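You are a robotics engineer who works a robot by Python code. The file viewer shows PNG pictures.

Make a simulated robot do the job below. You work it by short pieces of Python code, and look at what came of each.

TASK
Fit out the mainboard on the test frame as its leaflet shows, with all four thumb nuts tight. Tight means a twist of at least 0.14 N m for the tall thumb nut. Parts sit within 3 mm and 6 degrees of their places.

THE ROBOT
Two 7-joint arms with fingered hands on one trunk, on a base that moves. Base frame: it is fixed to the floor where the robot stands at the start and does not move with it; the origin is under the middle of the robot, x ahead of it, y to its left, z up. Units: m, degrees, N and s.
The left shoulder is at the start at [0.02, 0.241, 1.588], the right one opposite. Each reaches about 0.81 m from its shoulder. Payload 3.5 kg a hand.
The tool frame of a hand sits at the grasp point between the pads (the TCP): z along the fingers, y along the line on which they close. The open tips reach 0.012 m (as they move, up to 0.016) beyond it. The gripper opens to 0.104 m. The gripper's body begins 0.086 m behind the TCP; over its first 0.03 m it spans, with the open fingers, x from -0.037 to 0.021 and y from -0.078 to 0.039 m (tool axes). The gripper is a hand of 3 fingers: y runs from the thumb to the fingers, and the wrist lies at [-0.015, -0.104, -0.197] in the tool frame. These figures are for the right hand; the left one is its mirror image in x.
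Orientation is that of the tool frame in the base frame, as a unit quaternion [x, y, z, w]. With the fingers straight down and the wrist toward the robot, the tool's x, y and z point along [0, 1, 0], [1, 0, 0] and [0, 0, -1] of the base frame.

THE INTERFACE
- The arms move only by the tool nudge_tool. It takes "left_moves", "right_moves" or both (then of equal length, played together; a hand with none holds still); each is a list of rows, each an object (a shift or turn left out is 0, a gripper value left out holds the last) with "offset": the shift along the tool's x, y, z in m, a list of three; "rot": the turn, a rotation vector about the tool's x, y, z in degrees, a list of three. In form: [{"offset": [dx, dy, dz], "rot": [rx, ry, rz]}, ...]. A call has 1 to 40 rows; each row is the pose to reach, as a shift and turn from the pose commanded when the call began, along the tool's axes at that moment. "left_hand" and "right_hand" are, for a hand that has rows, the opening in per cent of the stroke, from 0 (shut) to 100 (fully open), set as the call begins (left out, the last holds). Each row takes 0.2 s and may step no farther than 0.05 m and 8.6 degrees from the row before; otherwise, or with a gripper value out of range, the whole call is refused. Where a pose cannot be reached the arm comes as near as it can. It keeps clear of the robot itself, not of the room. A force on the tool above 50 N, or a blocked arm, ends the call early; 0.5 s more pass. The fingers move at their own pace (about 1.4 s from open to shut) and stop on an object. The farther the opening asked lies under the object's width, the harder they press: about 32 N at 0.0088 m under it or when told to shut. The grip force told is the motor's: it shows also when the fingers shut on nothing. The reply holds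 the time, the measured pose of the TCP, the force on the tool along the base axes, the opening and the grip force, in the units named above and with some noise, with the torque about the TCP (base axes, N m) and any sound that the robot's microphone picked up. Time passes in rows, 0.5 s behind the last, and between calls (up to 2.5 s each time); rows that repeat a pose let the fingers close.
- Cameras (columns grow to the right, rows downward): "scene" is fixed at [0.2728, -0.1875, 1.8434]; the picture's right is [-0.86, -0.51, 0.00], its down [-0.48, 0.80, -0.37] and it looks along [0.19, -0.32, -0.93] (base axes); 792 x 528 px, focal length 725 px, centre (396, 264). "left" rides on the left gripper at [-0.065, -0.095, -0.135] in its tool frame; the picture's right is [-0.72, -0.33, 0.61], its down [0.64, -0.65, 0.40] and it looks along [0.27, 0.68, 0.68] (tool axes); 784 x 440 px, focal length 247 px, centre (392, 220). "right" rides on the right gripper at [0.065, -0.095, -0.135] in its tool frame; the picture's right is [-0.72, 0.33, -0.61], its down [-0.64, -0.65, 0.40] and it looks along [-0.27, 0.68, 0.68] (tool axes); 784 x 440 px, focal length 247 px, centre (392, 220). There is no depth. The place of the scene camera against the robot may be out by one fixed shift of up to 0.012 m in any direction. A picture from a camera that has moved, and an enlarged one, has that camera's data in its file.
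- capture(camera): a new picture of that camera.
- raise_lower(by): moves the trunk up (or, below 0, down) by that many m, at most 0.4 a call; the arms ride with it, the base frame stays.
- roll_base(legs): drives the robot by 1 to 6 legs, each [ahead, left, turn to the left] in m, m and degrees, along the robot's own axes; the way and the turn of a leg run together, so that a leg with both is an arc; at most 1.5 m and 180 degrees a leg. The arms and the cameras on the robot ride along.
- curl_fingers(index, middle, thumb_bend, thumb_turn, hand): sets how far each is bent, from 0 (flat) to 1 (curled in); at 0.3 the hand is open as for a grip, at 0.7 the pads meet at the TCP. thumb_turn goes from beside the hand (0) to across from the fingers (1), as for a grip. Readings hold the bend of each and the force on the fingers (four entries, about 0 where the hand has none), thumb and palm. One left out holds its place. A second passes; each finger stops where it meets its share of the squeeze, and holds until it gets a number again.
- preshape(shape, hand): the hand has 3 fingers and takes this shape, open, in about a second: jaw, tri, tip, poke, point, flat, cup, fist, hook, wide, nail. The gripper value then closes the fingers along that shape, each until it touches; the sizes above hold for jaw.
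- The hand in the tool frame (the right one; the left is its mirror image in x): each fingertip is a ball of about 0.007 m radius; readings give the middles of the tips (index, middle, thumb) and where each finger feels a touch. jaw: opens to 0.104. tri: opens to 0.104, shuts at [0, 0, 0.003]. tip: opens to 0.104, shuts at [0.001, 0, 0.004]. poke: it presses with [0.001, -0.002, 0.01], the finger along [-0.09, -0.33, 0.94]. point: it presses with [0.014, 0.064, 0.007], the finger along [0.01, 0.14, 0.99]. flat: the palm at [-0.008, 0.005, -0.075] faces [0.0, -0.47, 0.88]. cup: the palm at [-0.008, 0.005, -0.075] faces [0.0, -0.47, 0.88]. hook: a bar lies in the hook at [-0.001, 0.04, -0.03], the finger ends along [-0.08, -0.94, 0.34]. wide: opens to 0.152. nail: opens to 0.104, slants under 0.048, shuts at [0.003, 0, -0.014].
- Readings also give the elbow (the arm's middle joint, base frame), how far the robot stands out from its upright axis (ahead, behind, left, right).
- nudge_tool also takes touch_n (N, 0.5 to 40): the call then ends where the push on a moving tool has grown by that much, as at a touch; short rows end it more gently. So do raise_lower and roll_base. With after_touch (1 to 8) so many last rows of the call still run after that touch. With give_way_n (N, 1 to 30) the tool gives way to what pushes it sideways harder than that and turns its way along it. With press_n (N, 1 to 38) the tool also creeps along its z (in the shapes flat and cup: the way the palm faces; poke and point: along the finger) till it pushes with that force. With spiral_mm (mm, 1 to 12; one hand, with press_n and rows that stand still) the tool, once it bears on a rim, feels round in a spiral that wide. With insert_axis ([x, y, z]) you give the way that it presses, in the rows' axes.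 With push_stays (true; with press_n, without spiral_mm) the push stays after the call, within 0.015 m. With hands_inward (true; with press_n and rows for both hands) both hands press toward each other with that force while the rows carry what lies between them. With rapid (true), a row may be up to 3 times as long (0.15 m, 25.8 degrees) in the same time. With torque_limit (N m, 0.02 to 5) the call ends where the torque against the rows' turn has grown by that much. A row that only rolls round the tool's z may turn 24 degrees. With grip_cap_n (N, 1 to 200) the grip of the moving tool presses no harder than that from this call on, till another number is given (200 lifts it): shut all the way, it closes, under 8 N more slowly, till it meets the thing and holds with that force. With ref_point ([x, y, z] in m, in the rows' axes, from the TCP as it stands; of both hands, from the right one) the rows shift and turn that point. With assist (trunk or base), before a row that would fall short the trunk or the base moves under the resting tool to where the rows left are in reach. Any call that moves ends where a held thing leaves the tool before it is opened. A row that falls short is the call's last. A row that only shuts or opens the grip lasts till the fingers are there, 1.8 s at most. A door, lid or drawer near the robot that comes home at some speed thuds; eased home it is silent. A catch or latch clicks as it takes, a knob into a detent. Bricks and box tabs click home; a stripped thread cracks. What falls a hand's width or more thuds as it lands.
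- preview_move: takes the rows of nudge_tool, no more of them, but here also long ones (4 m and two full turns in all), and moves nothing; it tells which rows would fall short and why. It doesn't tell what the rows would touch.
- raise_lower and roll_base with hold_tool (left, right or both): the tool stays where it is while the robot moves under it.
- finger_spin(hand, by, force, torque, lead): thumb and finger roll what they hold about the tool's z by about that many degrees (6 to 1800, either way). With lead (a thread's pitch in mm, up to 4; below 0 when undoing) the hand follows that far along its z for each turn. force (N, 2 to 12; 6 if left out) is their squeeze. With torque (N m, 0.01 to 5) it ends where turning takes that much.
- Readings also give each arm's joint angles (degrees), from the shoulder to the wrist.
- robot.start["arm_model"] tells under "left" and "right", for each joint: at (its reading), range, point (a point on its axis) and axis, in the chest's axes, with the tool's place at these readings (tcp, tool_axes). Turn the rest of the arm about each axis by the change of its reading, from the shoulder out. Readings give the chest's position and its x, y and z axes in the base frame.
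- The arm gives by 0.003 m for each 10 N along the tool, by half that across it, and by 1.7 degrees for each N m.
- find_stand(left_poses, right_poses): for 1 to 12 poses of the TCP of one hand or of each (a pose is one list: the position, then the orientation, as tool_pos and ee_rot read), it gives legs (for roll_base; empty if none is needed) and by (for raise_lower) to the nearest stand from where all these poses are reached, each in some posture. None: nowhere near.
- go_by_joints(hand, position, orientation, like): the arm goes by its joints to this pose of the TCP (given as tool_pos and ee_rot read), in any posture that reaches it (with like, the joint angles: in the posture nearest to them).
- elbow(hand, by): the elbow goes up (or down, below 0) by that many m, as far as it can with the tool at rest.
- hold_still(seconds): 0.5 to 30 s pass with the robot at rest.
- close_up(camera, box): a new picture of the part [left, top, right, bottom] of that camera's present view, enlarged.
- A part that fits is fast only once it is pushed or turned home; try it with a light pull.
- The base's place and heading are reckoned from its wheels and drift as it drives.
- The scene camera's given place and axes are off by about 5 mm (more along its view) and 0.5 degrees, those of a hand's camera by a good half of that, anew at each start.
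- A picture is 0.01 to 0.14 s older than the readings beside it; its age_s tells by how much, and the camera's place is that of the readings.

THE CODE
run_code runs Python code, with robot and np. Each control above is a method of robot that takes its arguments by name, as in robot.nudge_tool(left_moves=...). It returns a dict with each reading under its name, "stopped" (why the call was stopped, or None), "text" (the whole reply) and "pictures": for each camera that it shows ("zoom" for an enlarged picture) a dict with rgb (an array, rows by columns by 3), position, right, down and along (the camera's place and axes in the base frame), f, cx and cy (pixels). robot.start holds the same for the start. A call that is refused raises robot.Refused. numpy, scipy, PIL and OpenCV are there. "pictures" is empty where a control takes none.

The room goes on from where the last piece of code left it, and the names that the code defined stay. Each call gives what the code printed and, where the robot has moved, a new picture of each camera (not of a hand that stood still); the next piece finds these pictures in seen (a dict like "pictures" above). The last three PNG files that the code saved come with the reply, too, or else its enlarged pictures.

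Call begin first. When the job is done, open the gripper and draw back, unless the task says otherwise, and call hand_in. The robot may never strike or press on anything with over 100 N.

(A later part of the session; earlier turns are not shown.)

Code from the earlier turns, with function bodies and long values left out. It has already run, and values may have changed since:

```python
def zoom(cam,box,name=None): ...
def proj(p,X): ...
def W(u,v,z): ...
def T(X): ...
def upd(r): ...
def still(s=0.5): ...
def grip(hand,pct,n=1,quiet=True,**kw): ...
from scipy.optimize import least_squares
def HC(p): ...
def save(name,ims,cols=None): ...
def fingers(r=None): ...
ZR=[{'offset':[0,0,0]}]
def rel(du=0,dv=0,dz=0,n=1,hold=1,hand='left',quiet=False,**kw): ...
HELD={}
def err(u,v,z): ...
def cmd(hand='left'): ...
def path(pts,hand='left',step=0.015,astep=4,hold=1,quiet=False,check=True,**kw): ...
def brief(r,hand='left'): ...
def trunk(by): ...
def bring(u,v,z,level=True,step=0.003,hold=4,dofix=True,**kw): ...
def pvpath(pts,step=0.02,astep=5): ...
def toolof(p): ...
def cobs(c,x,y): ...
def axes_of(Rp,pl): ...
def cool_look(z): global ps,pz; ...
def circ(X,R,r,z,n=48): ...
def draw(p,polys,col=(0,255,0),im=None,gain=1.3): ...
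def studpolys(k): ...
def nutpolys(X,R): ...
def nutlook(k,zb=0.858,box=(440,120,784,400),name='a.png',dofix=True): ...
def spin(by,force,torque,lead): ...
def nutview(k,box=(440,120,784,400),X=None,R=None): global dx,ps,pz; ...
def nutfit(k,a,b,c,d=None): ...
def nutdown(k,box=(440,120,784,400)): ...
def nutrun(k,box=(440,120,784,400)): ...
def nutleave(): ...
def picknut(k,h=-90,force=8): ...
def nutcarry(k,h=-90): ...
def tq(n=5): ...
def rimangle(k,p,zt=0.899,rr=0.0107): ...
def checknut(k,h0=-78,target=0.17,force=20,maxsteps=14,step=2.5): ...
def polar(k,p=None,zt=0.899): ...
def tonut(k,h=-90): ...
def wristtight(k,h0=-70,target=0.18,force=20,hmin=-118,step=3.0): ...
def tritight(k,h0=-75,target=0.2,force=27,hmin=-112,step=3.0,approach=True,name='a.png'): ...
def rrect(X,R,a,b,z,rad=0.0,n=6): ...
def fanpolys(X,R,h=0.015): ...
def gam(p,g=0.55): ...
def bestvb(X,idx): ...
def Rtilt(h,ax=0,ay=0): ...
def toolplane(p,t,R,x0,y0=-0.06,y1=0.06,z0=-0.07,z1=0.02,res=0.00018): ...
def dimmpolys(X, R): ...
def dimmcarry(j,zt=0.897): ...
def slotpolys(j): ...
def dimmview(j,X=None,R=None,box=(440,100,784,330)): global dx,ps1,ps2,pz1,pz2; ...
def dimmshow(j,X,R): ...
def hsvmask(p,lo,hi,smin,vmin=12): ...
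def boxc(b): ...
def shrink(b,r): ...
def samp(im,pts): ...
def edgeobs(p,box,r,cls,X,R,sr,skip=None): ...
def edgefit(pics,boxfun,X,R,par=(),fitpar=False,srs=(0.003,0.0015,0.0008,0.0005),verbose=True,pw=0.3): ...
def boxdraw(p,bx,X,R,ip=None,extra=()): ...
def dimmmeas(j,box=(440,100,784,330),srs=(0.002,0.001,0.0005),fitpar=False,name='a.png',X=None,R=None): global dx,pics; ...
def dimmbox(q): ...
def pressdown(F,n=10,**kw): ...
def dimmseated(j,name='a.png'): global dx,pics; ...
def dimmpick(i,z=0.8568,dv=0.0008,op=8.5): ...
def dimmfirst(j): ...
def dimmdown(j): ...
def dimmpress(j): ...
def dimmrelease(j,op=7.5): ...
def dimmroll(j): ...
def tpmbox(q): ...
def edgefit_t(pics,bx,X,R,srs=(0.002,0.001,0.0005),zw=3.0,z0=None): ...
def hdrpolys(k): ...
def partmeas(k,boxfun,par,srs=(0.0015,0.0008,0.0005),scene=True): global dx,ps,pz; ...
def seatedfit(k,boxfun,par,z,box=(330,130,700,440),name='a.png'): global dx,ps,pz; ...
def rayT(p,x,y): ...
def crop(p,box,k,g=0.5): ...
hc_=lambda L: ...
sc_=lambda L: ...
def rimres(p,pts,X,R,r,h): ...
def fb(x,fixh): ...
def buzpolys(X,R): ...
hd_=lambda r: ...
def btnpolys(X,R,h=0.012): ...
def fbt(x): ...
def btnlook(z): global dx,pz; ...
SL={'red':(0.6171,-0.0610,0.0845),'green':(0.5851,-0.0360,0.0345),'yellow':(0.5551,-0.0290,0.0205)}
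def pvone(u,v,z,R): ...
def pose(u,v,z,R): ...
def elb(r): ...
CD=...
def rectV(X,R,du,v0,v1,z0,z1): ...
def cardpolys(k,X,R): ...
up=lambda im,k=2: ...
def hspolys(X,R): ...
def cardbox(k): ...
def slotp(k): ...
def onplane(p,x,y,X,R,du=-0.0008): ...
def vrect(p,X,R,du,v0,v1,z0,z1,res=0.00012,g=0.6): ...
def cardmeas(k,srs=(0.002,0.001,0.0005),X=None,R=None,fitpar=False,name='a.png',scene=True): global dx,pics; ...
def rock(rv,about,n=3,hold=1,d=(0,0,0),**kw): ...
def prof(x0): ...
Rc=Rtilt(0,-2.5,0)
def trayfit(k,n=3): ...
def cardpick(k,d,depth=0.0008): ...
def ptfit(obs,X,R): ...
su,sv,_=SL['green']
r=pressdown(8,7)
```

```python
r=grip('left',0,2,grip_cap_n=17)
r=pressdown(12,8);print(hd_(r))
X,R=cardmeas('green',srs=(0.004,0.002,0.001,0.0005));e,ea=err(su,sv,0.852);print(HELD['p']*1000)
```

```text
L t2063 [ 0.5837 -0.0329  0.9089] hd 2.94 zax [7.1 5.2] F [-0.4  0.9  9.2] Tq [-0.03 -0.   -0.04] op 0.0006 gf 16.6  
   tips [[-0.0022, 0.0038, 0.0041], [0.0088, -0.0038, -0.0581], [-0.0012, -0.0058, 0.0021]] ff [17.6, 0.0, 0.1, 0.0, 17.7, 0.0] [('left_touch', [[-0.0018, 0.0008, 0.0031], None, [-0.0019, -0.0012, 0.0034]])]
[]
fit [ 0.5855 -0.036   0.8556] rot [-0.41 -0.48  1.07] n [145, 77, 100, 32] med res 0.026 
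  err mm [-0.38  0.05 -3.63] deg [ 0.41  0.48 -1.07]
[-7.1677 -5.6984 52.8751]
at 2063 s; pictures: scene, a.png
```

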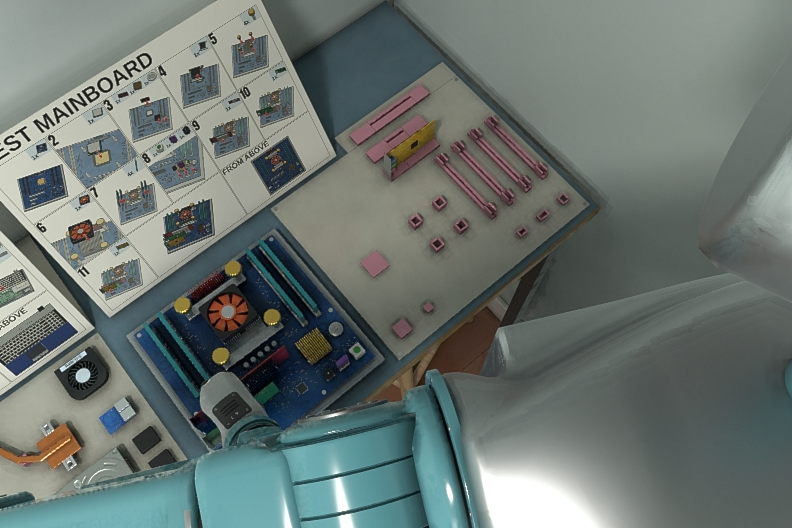

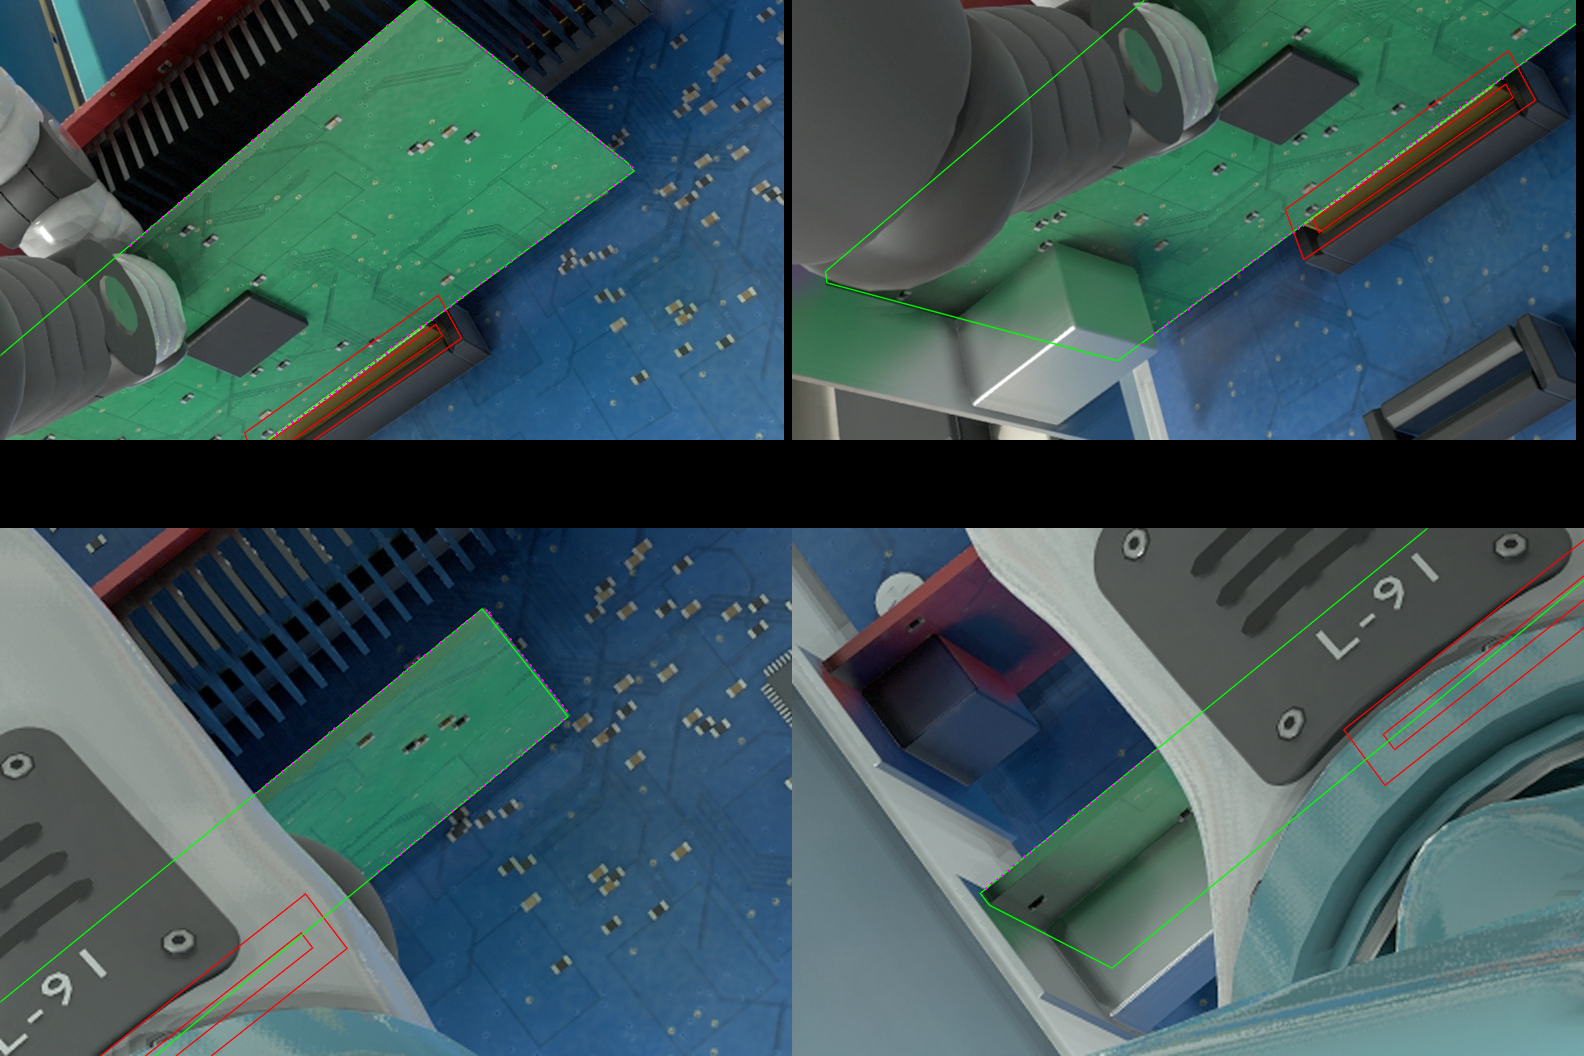

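```python
r=grip('left',0,2,grip_cap_n=19)
r=pressdown(16,9);print(hd_(r))
X,R=cardmeas('green',srs=(0.004,0.002,0.001,0.0005));e,ea=err(su,sv,0.852);print(HELD['p']*1000)
```

```text
L t2066 [ 0.5844 -0.0339  0.9068] hd 2.93 zax [7.2 5.2] F [-0.9  1.5 16.7] Tq [-0.02  0.    0.03] op 0.0007 gf 19.2  
   tips [[-0.0016, 0.0058, 0.0028], [0.0088, -0.0038, -0.0581], [-0.0012, -0.0049, 0.0019]] ff [19.3, 0.0, 0.1, 0.1, 19.6, 0.0] [('left_touch', [[-0.0019, 0.0005, 0.0035], None, [-0.0001, -0.001, 0.0031]])]
[]
fit [ 0.5855 -0.036   0.8549] rot [-0.85  0.18  1.08] n [143, 79, 100, 32] med res 0.027 
  err mm [-0.41  0.02 -2.89] deg [ 0.85 -0.18 -1.08]
[-7.1685 -6.255  52.0402]
at 2066 s; pictures: scene, a.png
```

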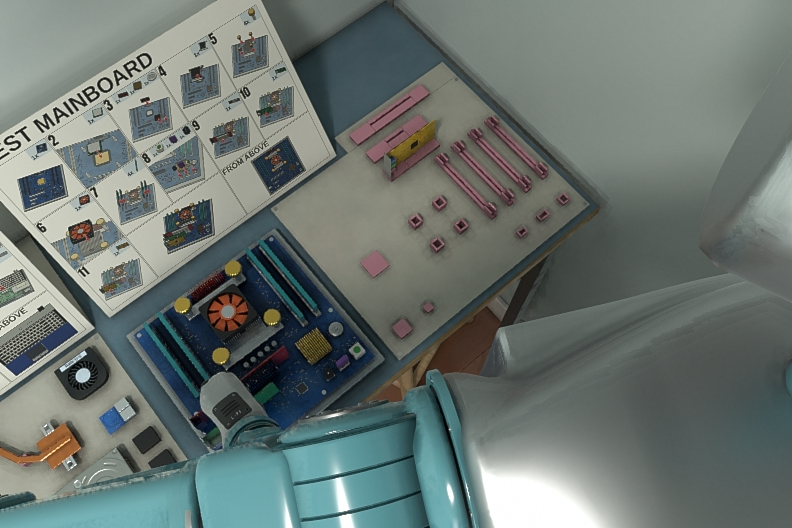

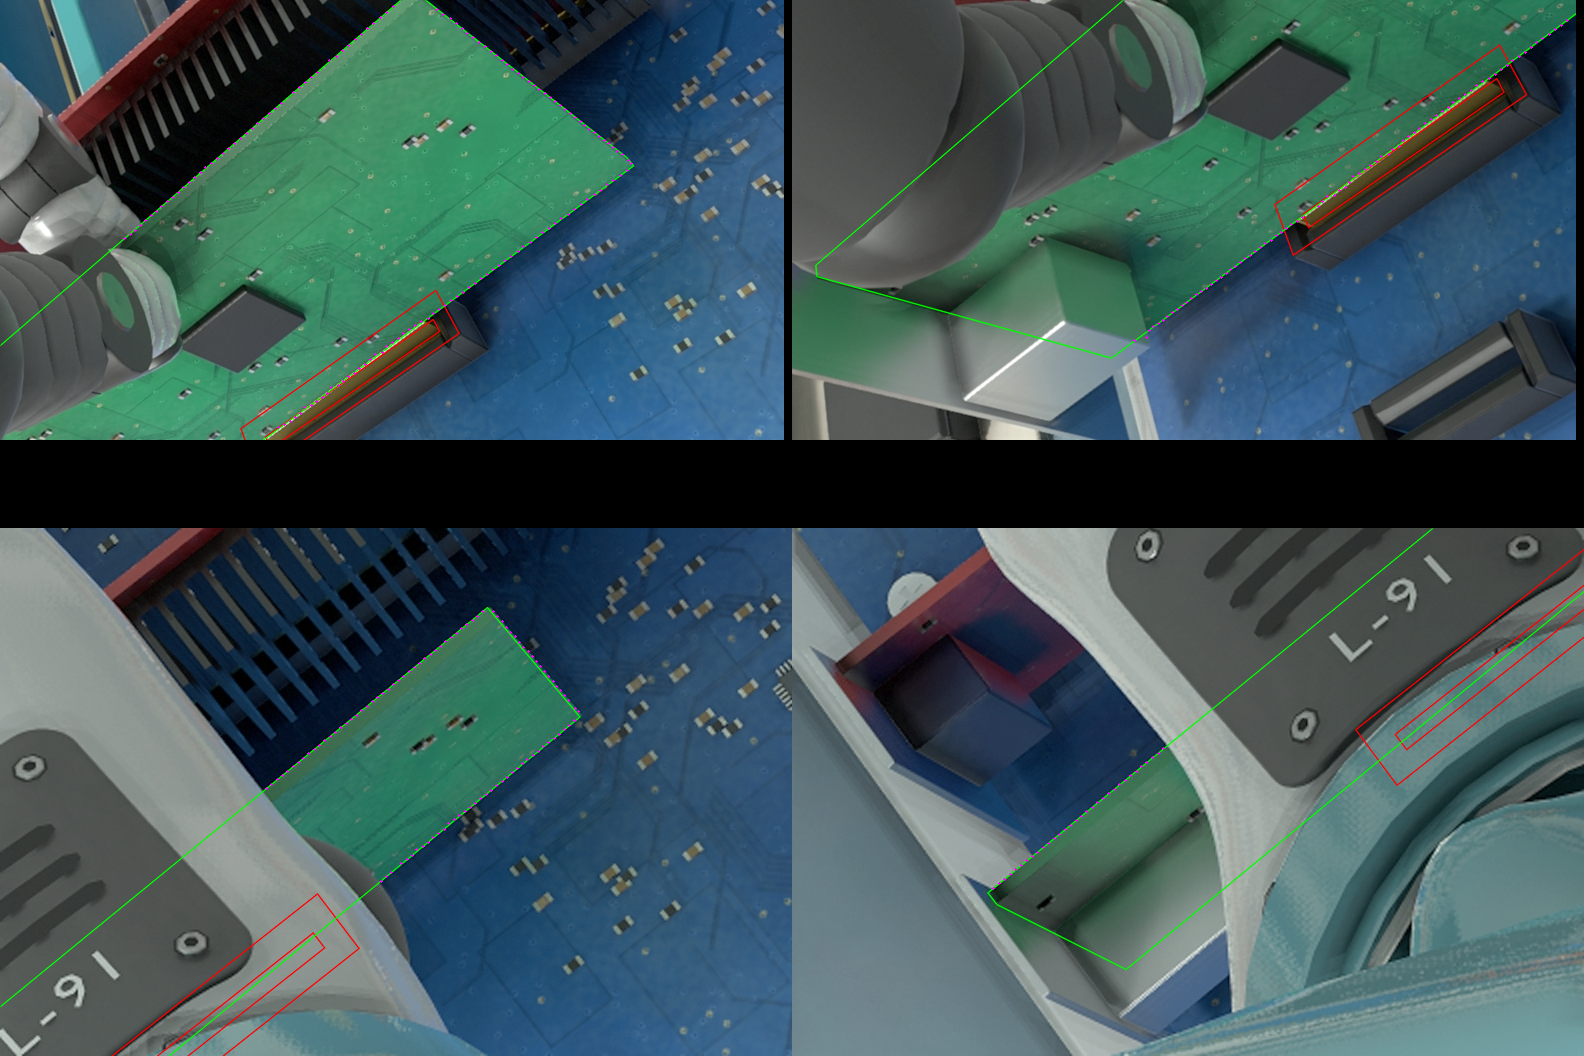

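```python
r=grip('left',0,2,grip_cap_n=22)
r=rock((0,0,-2),(su,sv,0.90),n=2,hold=1,d=(0,-0.0005,0))
r=pressdown(20,9);print(hd_(r))
X,R=cardmeas('green',srs=(0.004,0.002,0.001,0.0005));e,ea=err(su,sv,0.852);print(HELD['p']*1000)
```

```text
L t2067 [ 0.5864 -0.0346  0.9071] hd 0.91 zax [7.3 4.6] F [-1.2 -0.7 14.5] Tq [ 0.02  0.02 -0.01] op 0.0006 gf 21.6  
L t2070 [ 0.5857 -0.0343  0.9043] hd 0.90 zax [7.4 4.7] F [ 0.2 -0.2 20.7] Tq [-0.05 -0.04  0.  ] op 0.0017 gf 22.3  ['heard: snap']
   tips [[-0.0013, 0.0062, 0.0031], [0.0088, -0.0038, -0.0581], [-0.0011, -0.0044, 0.0005]] ff [23.7, 0.1, 0.0, 0.0, 24.5, 0.0] [('left_touch', [[-0.001, 0.0021, 0.0031], None, [-0.0005, 0.0011, 0.0019]])]
['heard: snap']
fit [ 0.5854 -0.0362  0.8527] rot [ 0.18  1.87 -0.79] n [142, 76, 105, 31] med res 0.048 
  err mm [-0.32  0.16 -0.69] deg [-0.18 -1.87  0.79]
[-5.7207 -6.7343 50.4284]
at 2069 s; pictures: scene, left, a.png
```

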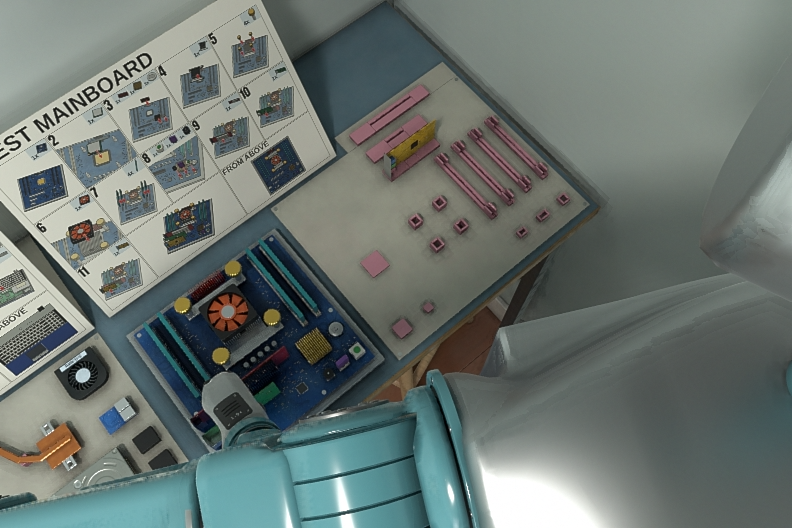

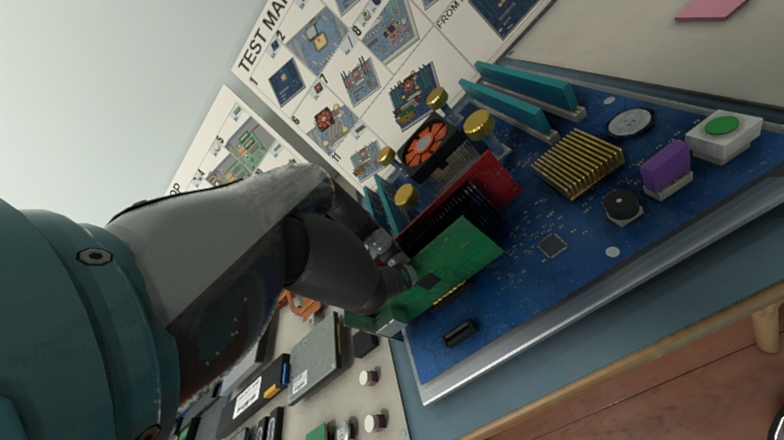

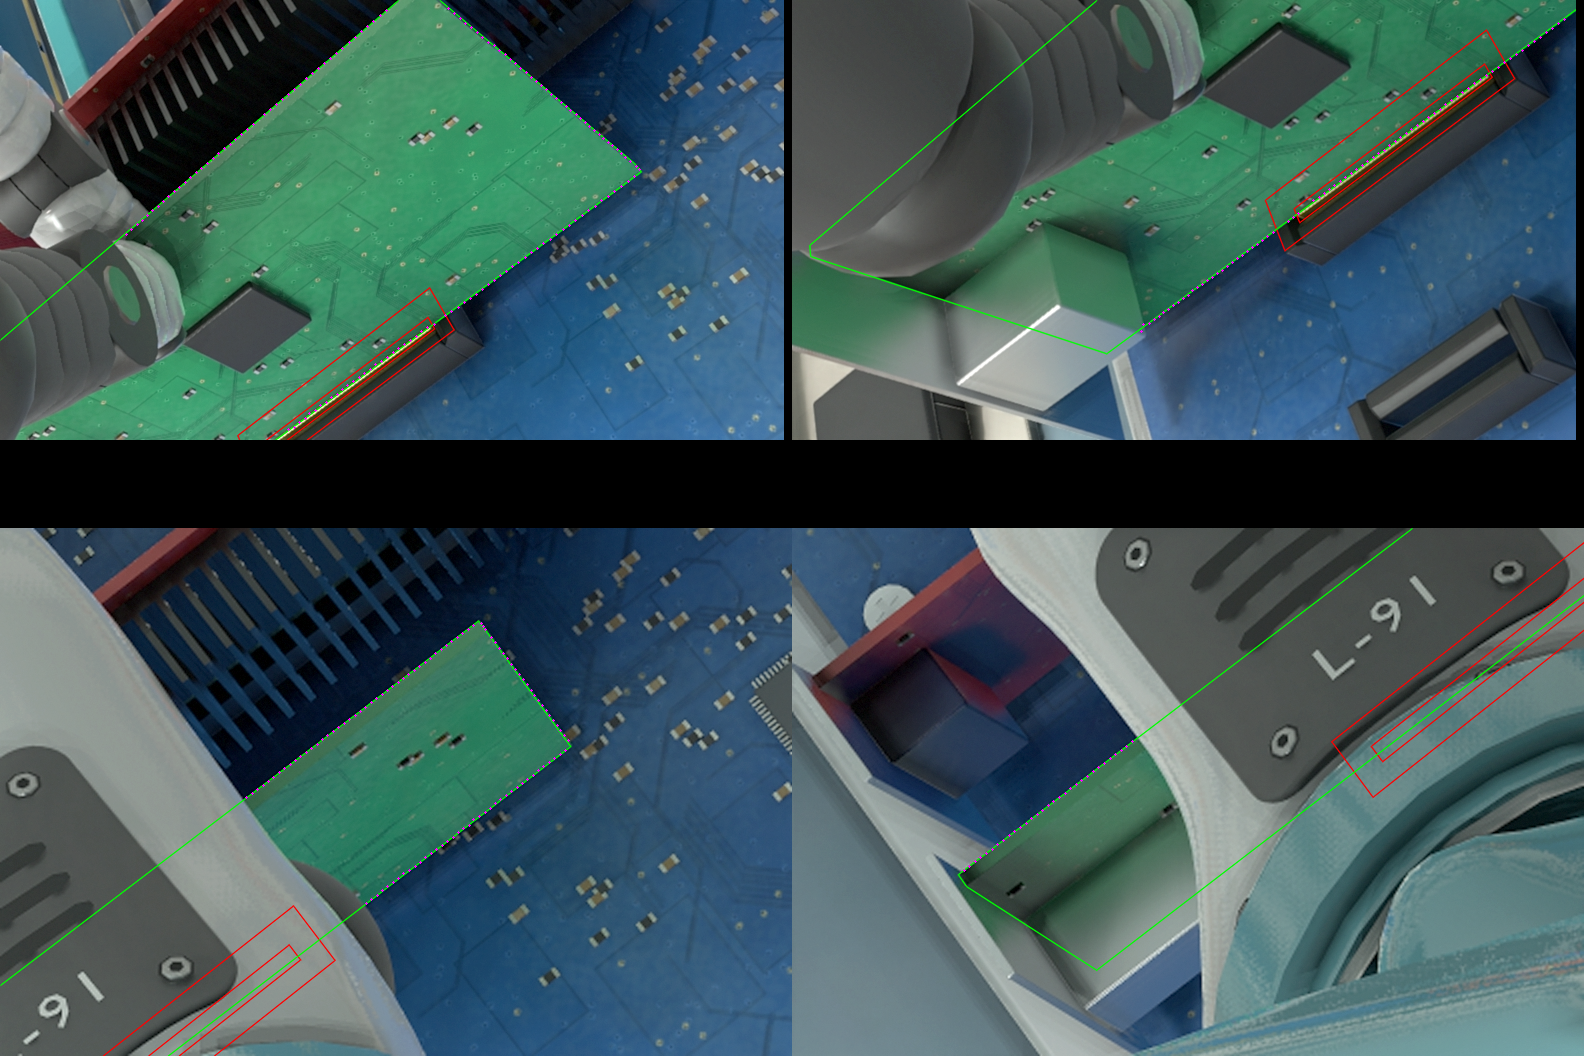

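```python
r=rel(-0.0016,0,0,n=2,hold=2);print(hd_(r))
X,R=cardmeas('green',srs=(0.004,0.002,0.001,0.0005));e,ea=err(su,sv,0.852)
def cardrelease(k,op=6):
    su,sv,_=SL[k]
    F=still(0.5)['left_mean force'][2]
    r=rel(dz=min(max(F-4,0)*0.0003,0.0055),n=3,hold=1)
    r=grip('left',0,2,grip_cap_n=10)
    X,R=cardmeas(k,srs=(0.004,0.002,0.001,0.0005));e,ea=err(su,sv,0.852)
    if abs(ea[1])>0.6: r=rel(float(np.radians(ea[1])*0.052),0,0,n=2,hold=1)
    r=grip('left',op,n=4,quiet=False);fingers()
    r=rel(dz=0.016,n=8,hold=0,touch_n=4);fingers()
    r=rel(dz=0.02,n=4,hold=3,touch_n=4);fingers()
    return cardmeas(k,X=W(su,sv,0.8525),R=np.eye(3),srs=(0.004,0.002,0.001,0.0005))
X,R=cardrelease('green')
```

```text
L t2070 [ 0.5853 -0.0351  0.903 ] hd 0.89 zax [7.5 4.8] F [ 0.6 -0.9 18.7] Tq [-0.07 -0.04  0.01] op 0.0017 gf 22.3  
[]
fit [ 0.5856 -0.0361  0.8523] rot [ 0.25  1.56 -0.8 ] n [139, 74, 104, 31] med res 0.036 
  err mm [-0.49  0.07 -0.28] deg [-0.25 -1.56  0.8 ]
L t2072 [ 0.5838 -0.0353  0.9038] hd 0.90 zax [7.3 4.8] F [ 1.3 -0.4  9.8] Tq [-0.01 -0.06  0.  ] op 0.0015 gf 22.0  
fit [ 0.5854 -0.0361  0.8524] rot [ 0.19 -0.58 -0.93] n [139, 73, 97, 32] med res 0.036 
  err mm [-0.33  0.1  -0.38] deg [-0.19  0.58  0.93]
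L t2076 [ 0.5827 -0.0349  0.9054] hd 0.76 zax [7.2 4.6] F [-0.2  0.5  0.3] Tq [-0.    0.01  0.  ] op 0.0049 gf 0.0  
   tips [[-0.0008, 0.0106, 0.0035], [0.009, -0.0042, -0.0475], [0.0, -0.0102, 0.0035]] ff [0.0, 0.0, 0.0, 0.0, 0.0, 0.1] []
L t2077 [ 0.5824 -0.0337  0.9156] hd 0.76 zax [7.2 4.6] F [-0.2 -0.2 -0.1] Tq [0.   0.02 0.02] op 0.0049 gf 0.0  
   tips [[-0.0008, 0.0106, 0.0035], [0.009, -0.0048, -0.0469], [0.0, -0.0102, 0.0035]] ff [0.1, 0.1, 0.1, 0.0, 0.1, 0.1] []
L t2079 [ 0.582  -0.0345  0.9359] hd 0.76 zax [7.2 4.6] F [-0.1  0.4 -0.5] Tq [ 0.   -0.01  0.01] op 0.0049 gf 0.0  
   tips [[-0.0008, 0.0106, 0.0035], [0.009, -0.0048, -0.0469], [0.0, -0.0102, 0.0035]] ff [0.1, 0.0, 0.0, 0.0, 0.0, 0.1] []
fit [ 0.5854 -0.0361  0.8522] rot [ 0.19 -0.43 -0.91] n [126, 108, 102, 23] med res 0.029
at 2079 s; pictures: scene, left, a.png
```

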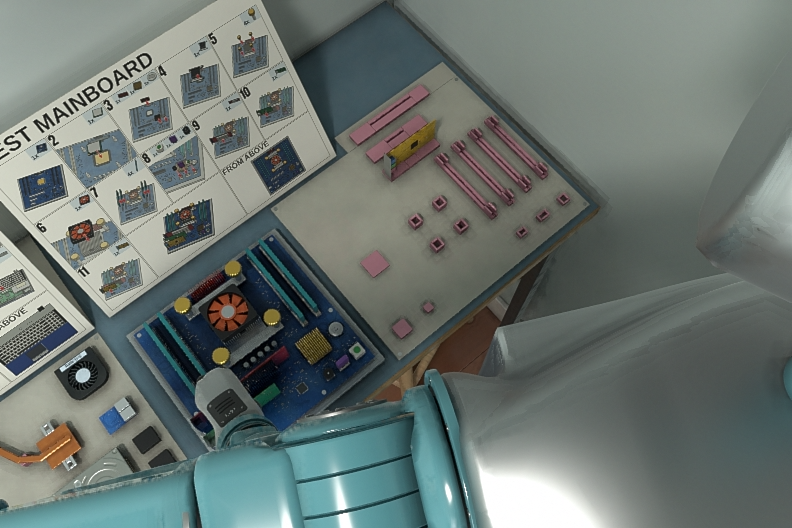

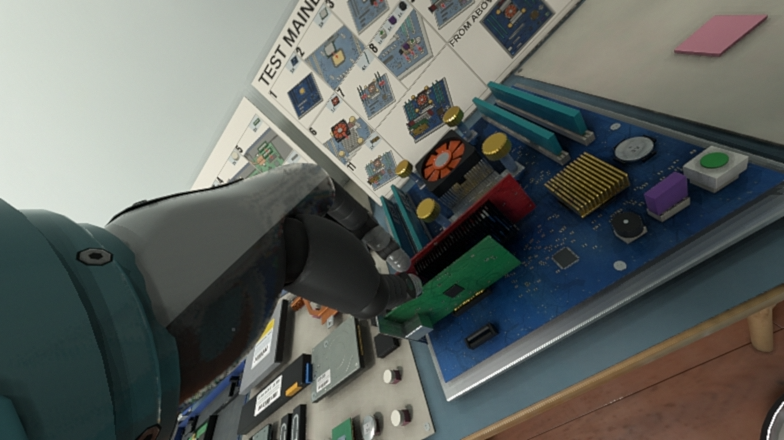

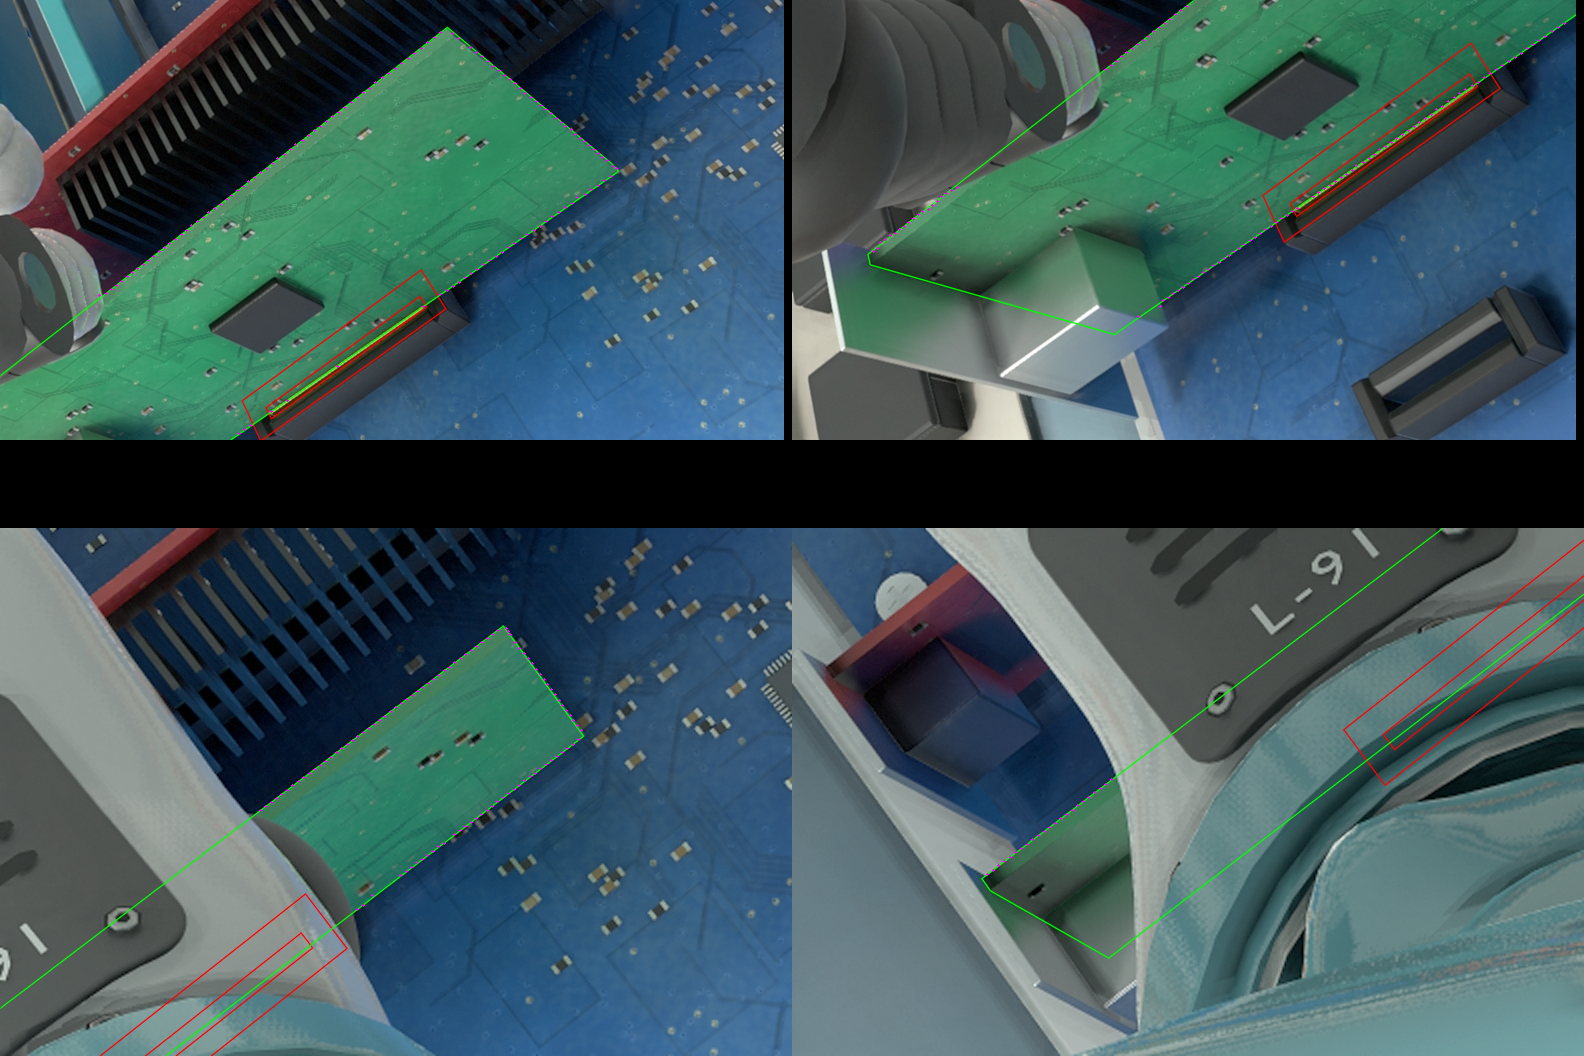

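```python
r=path([(0.582,-0.05,0.965,None,0.01),(0.60,-0.25,0.97,Rc,0.02),(0.68,-0.42,0.96,Rc,0.02)],astep=5,hold=0);elb(r)
r=grip('left',10,3)
trunk(-0.08)
c=CD['yellow'];Rc=Rtilt(0,-4,0)
pvpath([(c['u'],c['v'],0.93,Rc),(c['u'],c['v'],0.883,Rc)])
r=path([(c['u']+0.0005,c['v'],0.94,Rc,0.015),(c['u']+0.0005,c['v'],0.908,Rc,0.006)],hold=4);elb(r)
def trayfit(k):
    c=CD[k];X0=W(c['u'],c['v'],0.833);p=HC(zoom('left',(300,190,580,400)));t,Rt=toolof(p);vl=c['Lt']/2+c['a']
    box=((-0.0008,0.0008),(vl-c['L'],vl),(0.0015,0.0545));skip=lambda a,b:a[1]>vl-0.002 and b[1]>vl-0.002
    X=X0.copy();C=boxc(box)
    for sr in (0.003,0.0015,0.0008):
        O=edgeobs(p,box,0.0,k,X,np.eye(3),sr,skip)
        def f(x):
            cc=proj(p,X+W(x[0],x[1],0)*0.001+C);out=[]
            for _,a,b,q,n,mm in O:
                dd=cc[b]-cc[a];nn=np.array([dd[1],-dd[0]])/np.linalg.norm(dd);out.append((q-cc[a])@nn*mm*1000)
            return out
        s=least_squares(f,np.zeros(2),loss='cauchy',f_scale=0.3);X=X+W(s.x[0],s.x[1],0)*0.001
    top=X+W(0,0,0.0545);print('n',len(O),'TCP',T(t),'top - TCP mm',np.round(T(top-t)*1000,1))
    save('a.png',[up(draw(gam(p,0.6),cardpolys(k,X,np.eye(3)),(255,0,255),gain=1))],1);return T(top-t)
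d=trayfit('yellow')
```

```text
L t2084 [ 0.6791 -0.4198  0.9604] hd -0.15 zax [2.4 0.1] F [ 0.2 -0.5  0.1] Tq [-0.03  0.02  0.  ] op 0.005 gf 0.1  
   elbow [ 0.5743 -0.1247  1.1762] [43.4, 16.5, -75.0, 91.7, 5.2, -93.1, 94.5] chest z 1.393
L t2088 [ 0.6797 -0.4198  0.9597] hd -0.15 zax [2.4 0.1] F [ 0.3 -0.4 -0.3] Tq [0.   0.02 0.05] op 0.0092 gf 0.1  
chest [0.1413, -0.3634, 1.3133] Relbow [ 0.1193 -0.5266  1.0122] Lelbow [ 0.6009 -0.1273  1.1146] [49.3, 18.2, -70.8, 105.2, 9.7, -106.5, 91.5]
9 every row is in reach
L t2091 [ 0.7603 -0.4714  0.9091] hd 0.02 zax [ 4.  -0.1] F [ 0.1  0.3 -0.3] Tq [ 0.02 -0.02  0.  ] op 0.0092 gf 0.2  
   elbow [ 0.5944 -0.1825  1.125 ] [53.2, 8.8, -70.7, 73.6, 8.0, -85.5, 87.1] chest z 1.3125
n 55 TCP [ 0.7605 -0.4714  0.9082] top - TCP mm [  0.1   0.6 -20.7]
at 2091 s; pictures: scene, right, left, a.png
```

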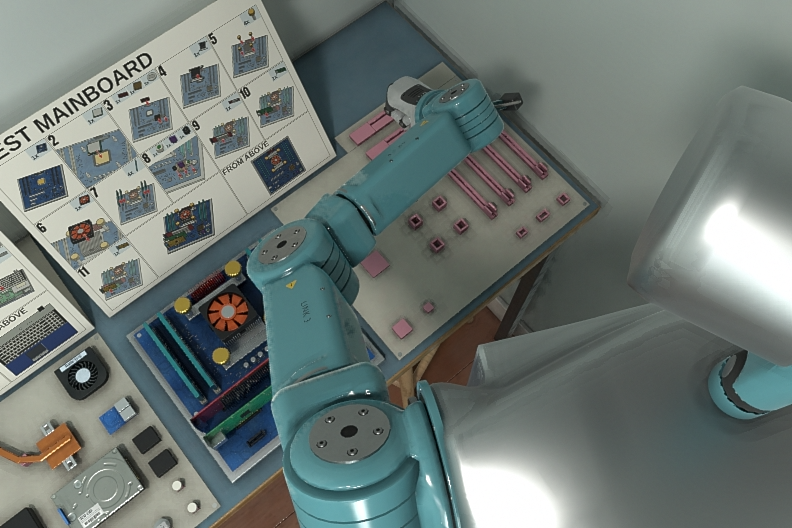

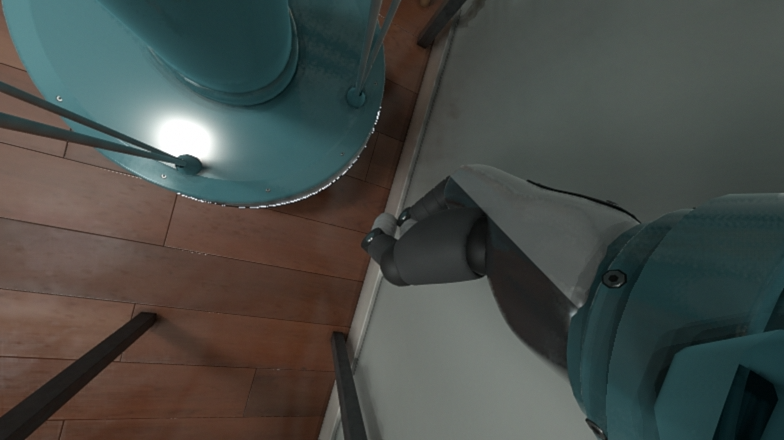

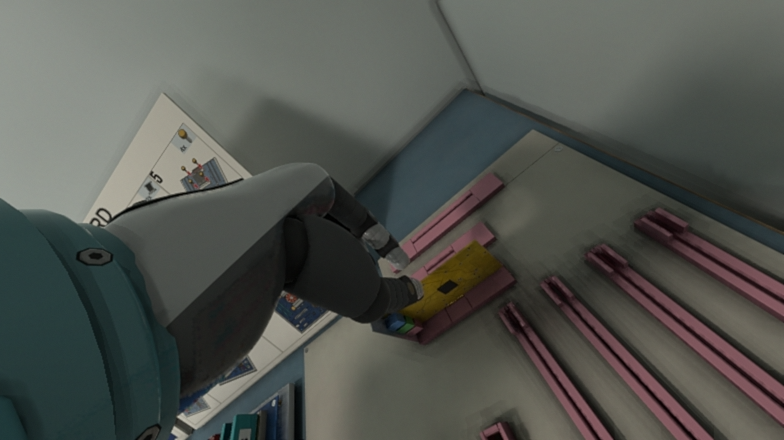

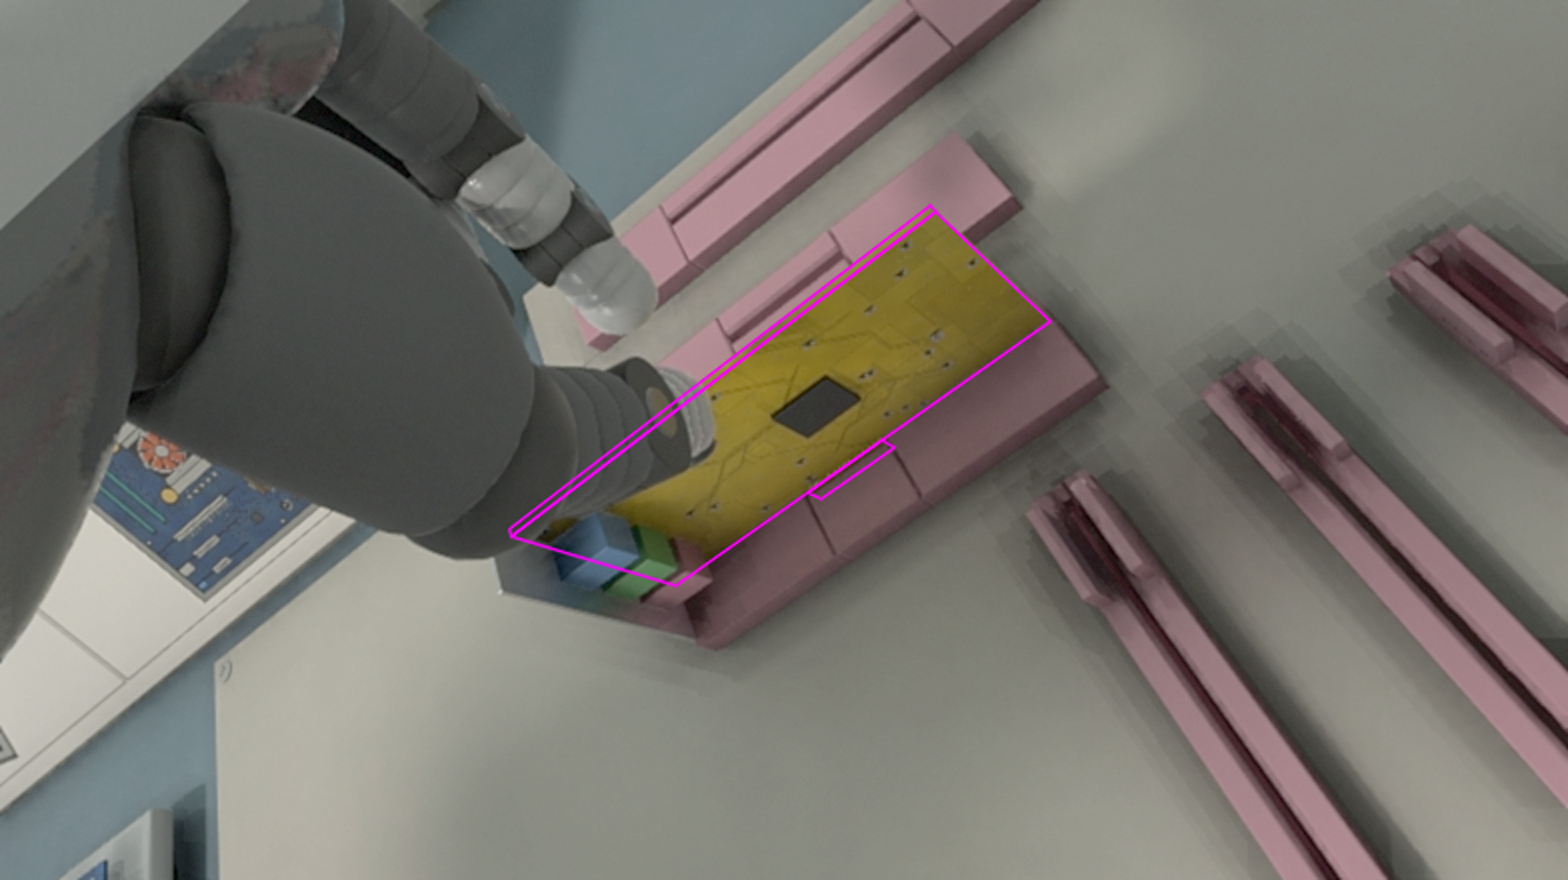

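```python
p=T(cmd()[0]);q=p+d+np.array([0.0003,0.001,-0.002])
r=path([(q[0],q[1],p[2],Rc,0.002),(*q,Rc,0.0025)],hold=3,touch_n=2.5);fingers();assert not r['stopped']
d2=trayfit('yellow');assert abs(d2[0])<0.002
r=upd(robot.nudge_tool(left_moves=ZR*7,left_hand=0,grip_cap_n=12));brief(r);fingers()
r=rel(dz=0.007,n=5,hold=1,touch_n=6);assert not r['stopped']
r=rel(dz=0.018,n=6,hold=2,touch_n=6);fingers();assert not r['stopped']
r=still(1.0);print(r['left_mean force'])
p=HC(zoom('left',(300,190,580,400)));t=toolof(p)[0]
save('b.png',[up(draw(gam(p,0.6),cardpolys('yellow',t+W(0,-0.001,0.002-0.0545),np.eye(3)),(255,0,255),gain=1))],1)
```

```text
L t2094 [ 0.7618 -0.4709  0.8859] hd 0.01 zax [4.  0.1] F [ 0.5 -0.  -0.5] Tq [ 0.04 -0.02  0.01] op 0.0092 gf 0.0  
   tips [[-0.0018, 0.0117, 0.0035], [0.009, -0.0048, -0.0469], [-0.0004, -0.0125, 0.0026]] ff [0.0, 0.0, 0.1, 0.0, 0.0, 0.1] []
n 64 TCP [ 0.7606 -0.4697  0.8874] top - TCP mm [-0.1 -0.4  0.1]
L t2096 [ 0.762  -0.4708  0.8857] hd 0.01 zax [4.  0.1] F [ 0.2 -0.3  0.8] Tq [ 0.01 -0.02  0.05] op 0.0 gf 12.1  
   tips [[-0.0017, 0.0036, 0.0044], [0.0085, -0.0042, -0.0558], [-0.0003, -0.0066, 0.0019]] ff [10.9, 0.0, 0.0, 0.0, 10.7, 0.1] [('left_touch', [[-0.0006, 0.0, 0.0031], None, [-0.0006, -0.0013, 0.0032]])]
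L t2097 [ 0.7618 -0.4706  0.8935] hd 0.02 zax [ 4.  -0.1] F [ 0.4 -0.1 -1. ] Tq [-0.03  0.01 -0.01] op 0.0 gf 12.3  
L t2099 [ 0.7597 -0.4686  0.9094] hd 0.01 zax [4.  0.1] F [0.8 0.3 0. ] Tq [-0.03  0.01  0.01] op 0.0 gf 11.9  
   tips [[-0.0028, 0.0045, 0.0045], [0.0103, -0.0034, -0.0578], [-0.0003, -0.0066, 0.0019]] ff [11.0, 0.0, 0.1, 0.0, 11.0, 0.0] [('left_touch', [[-0.001, 0.0003, 0.0043], None, [-0.0013, -0.0026, 0.003]])]
[0.09, 0.11, -0.7]
at 2100 s; pictures: scene, left, a.png, b.png
```

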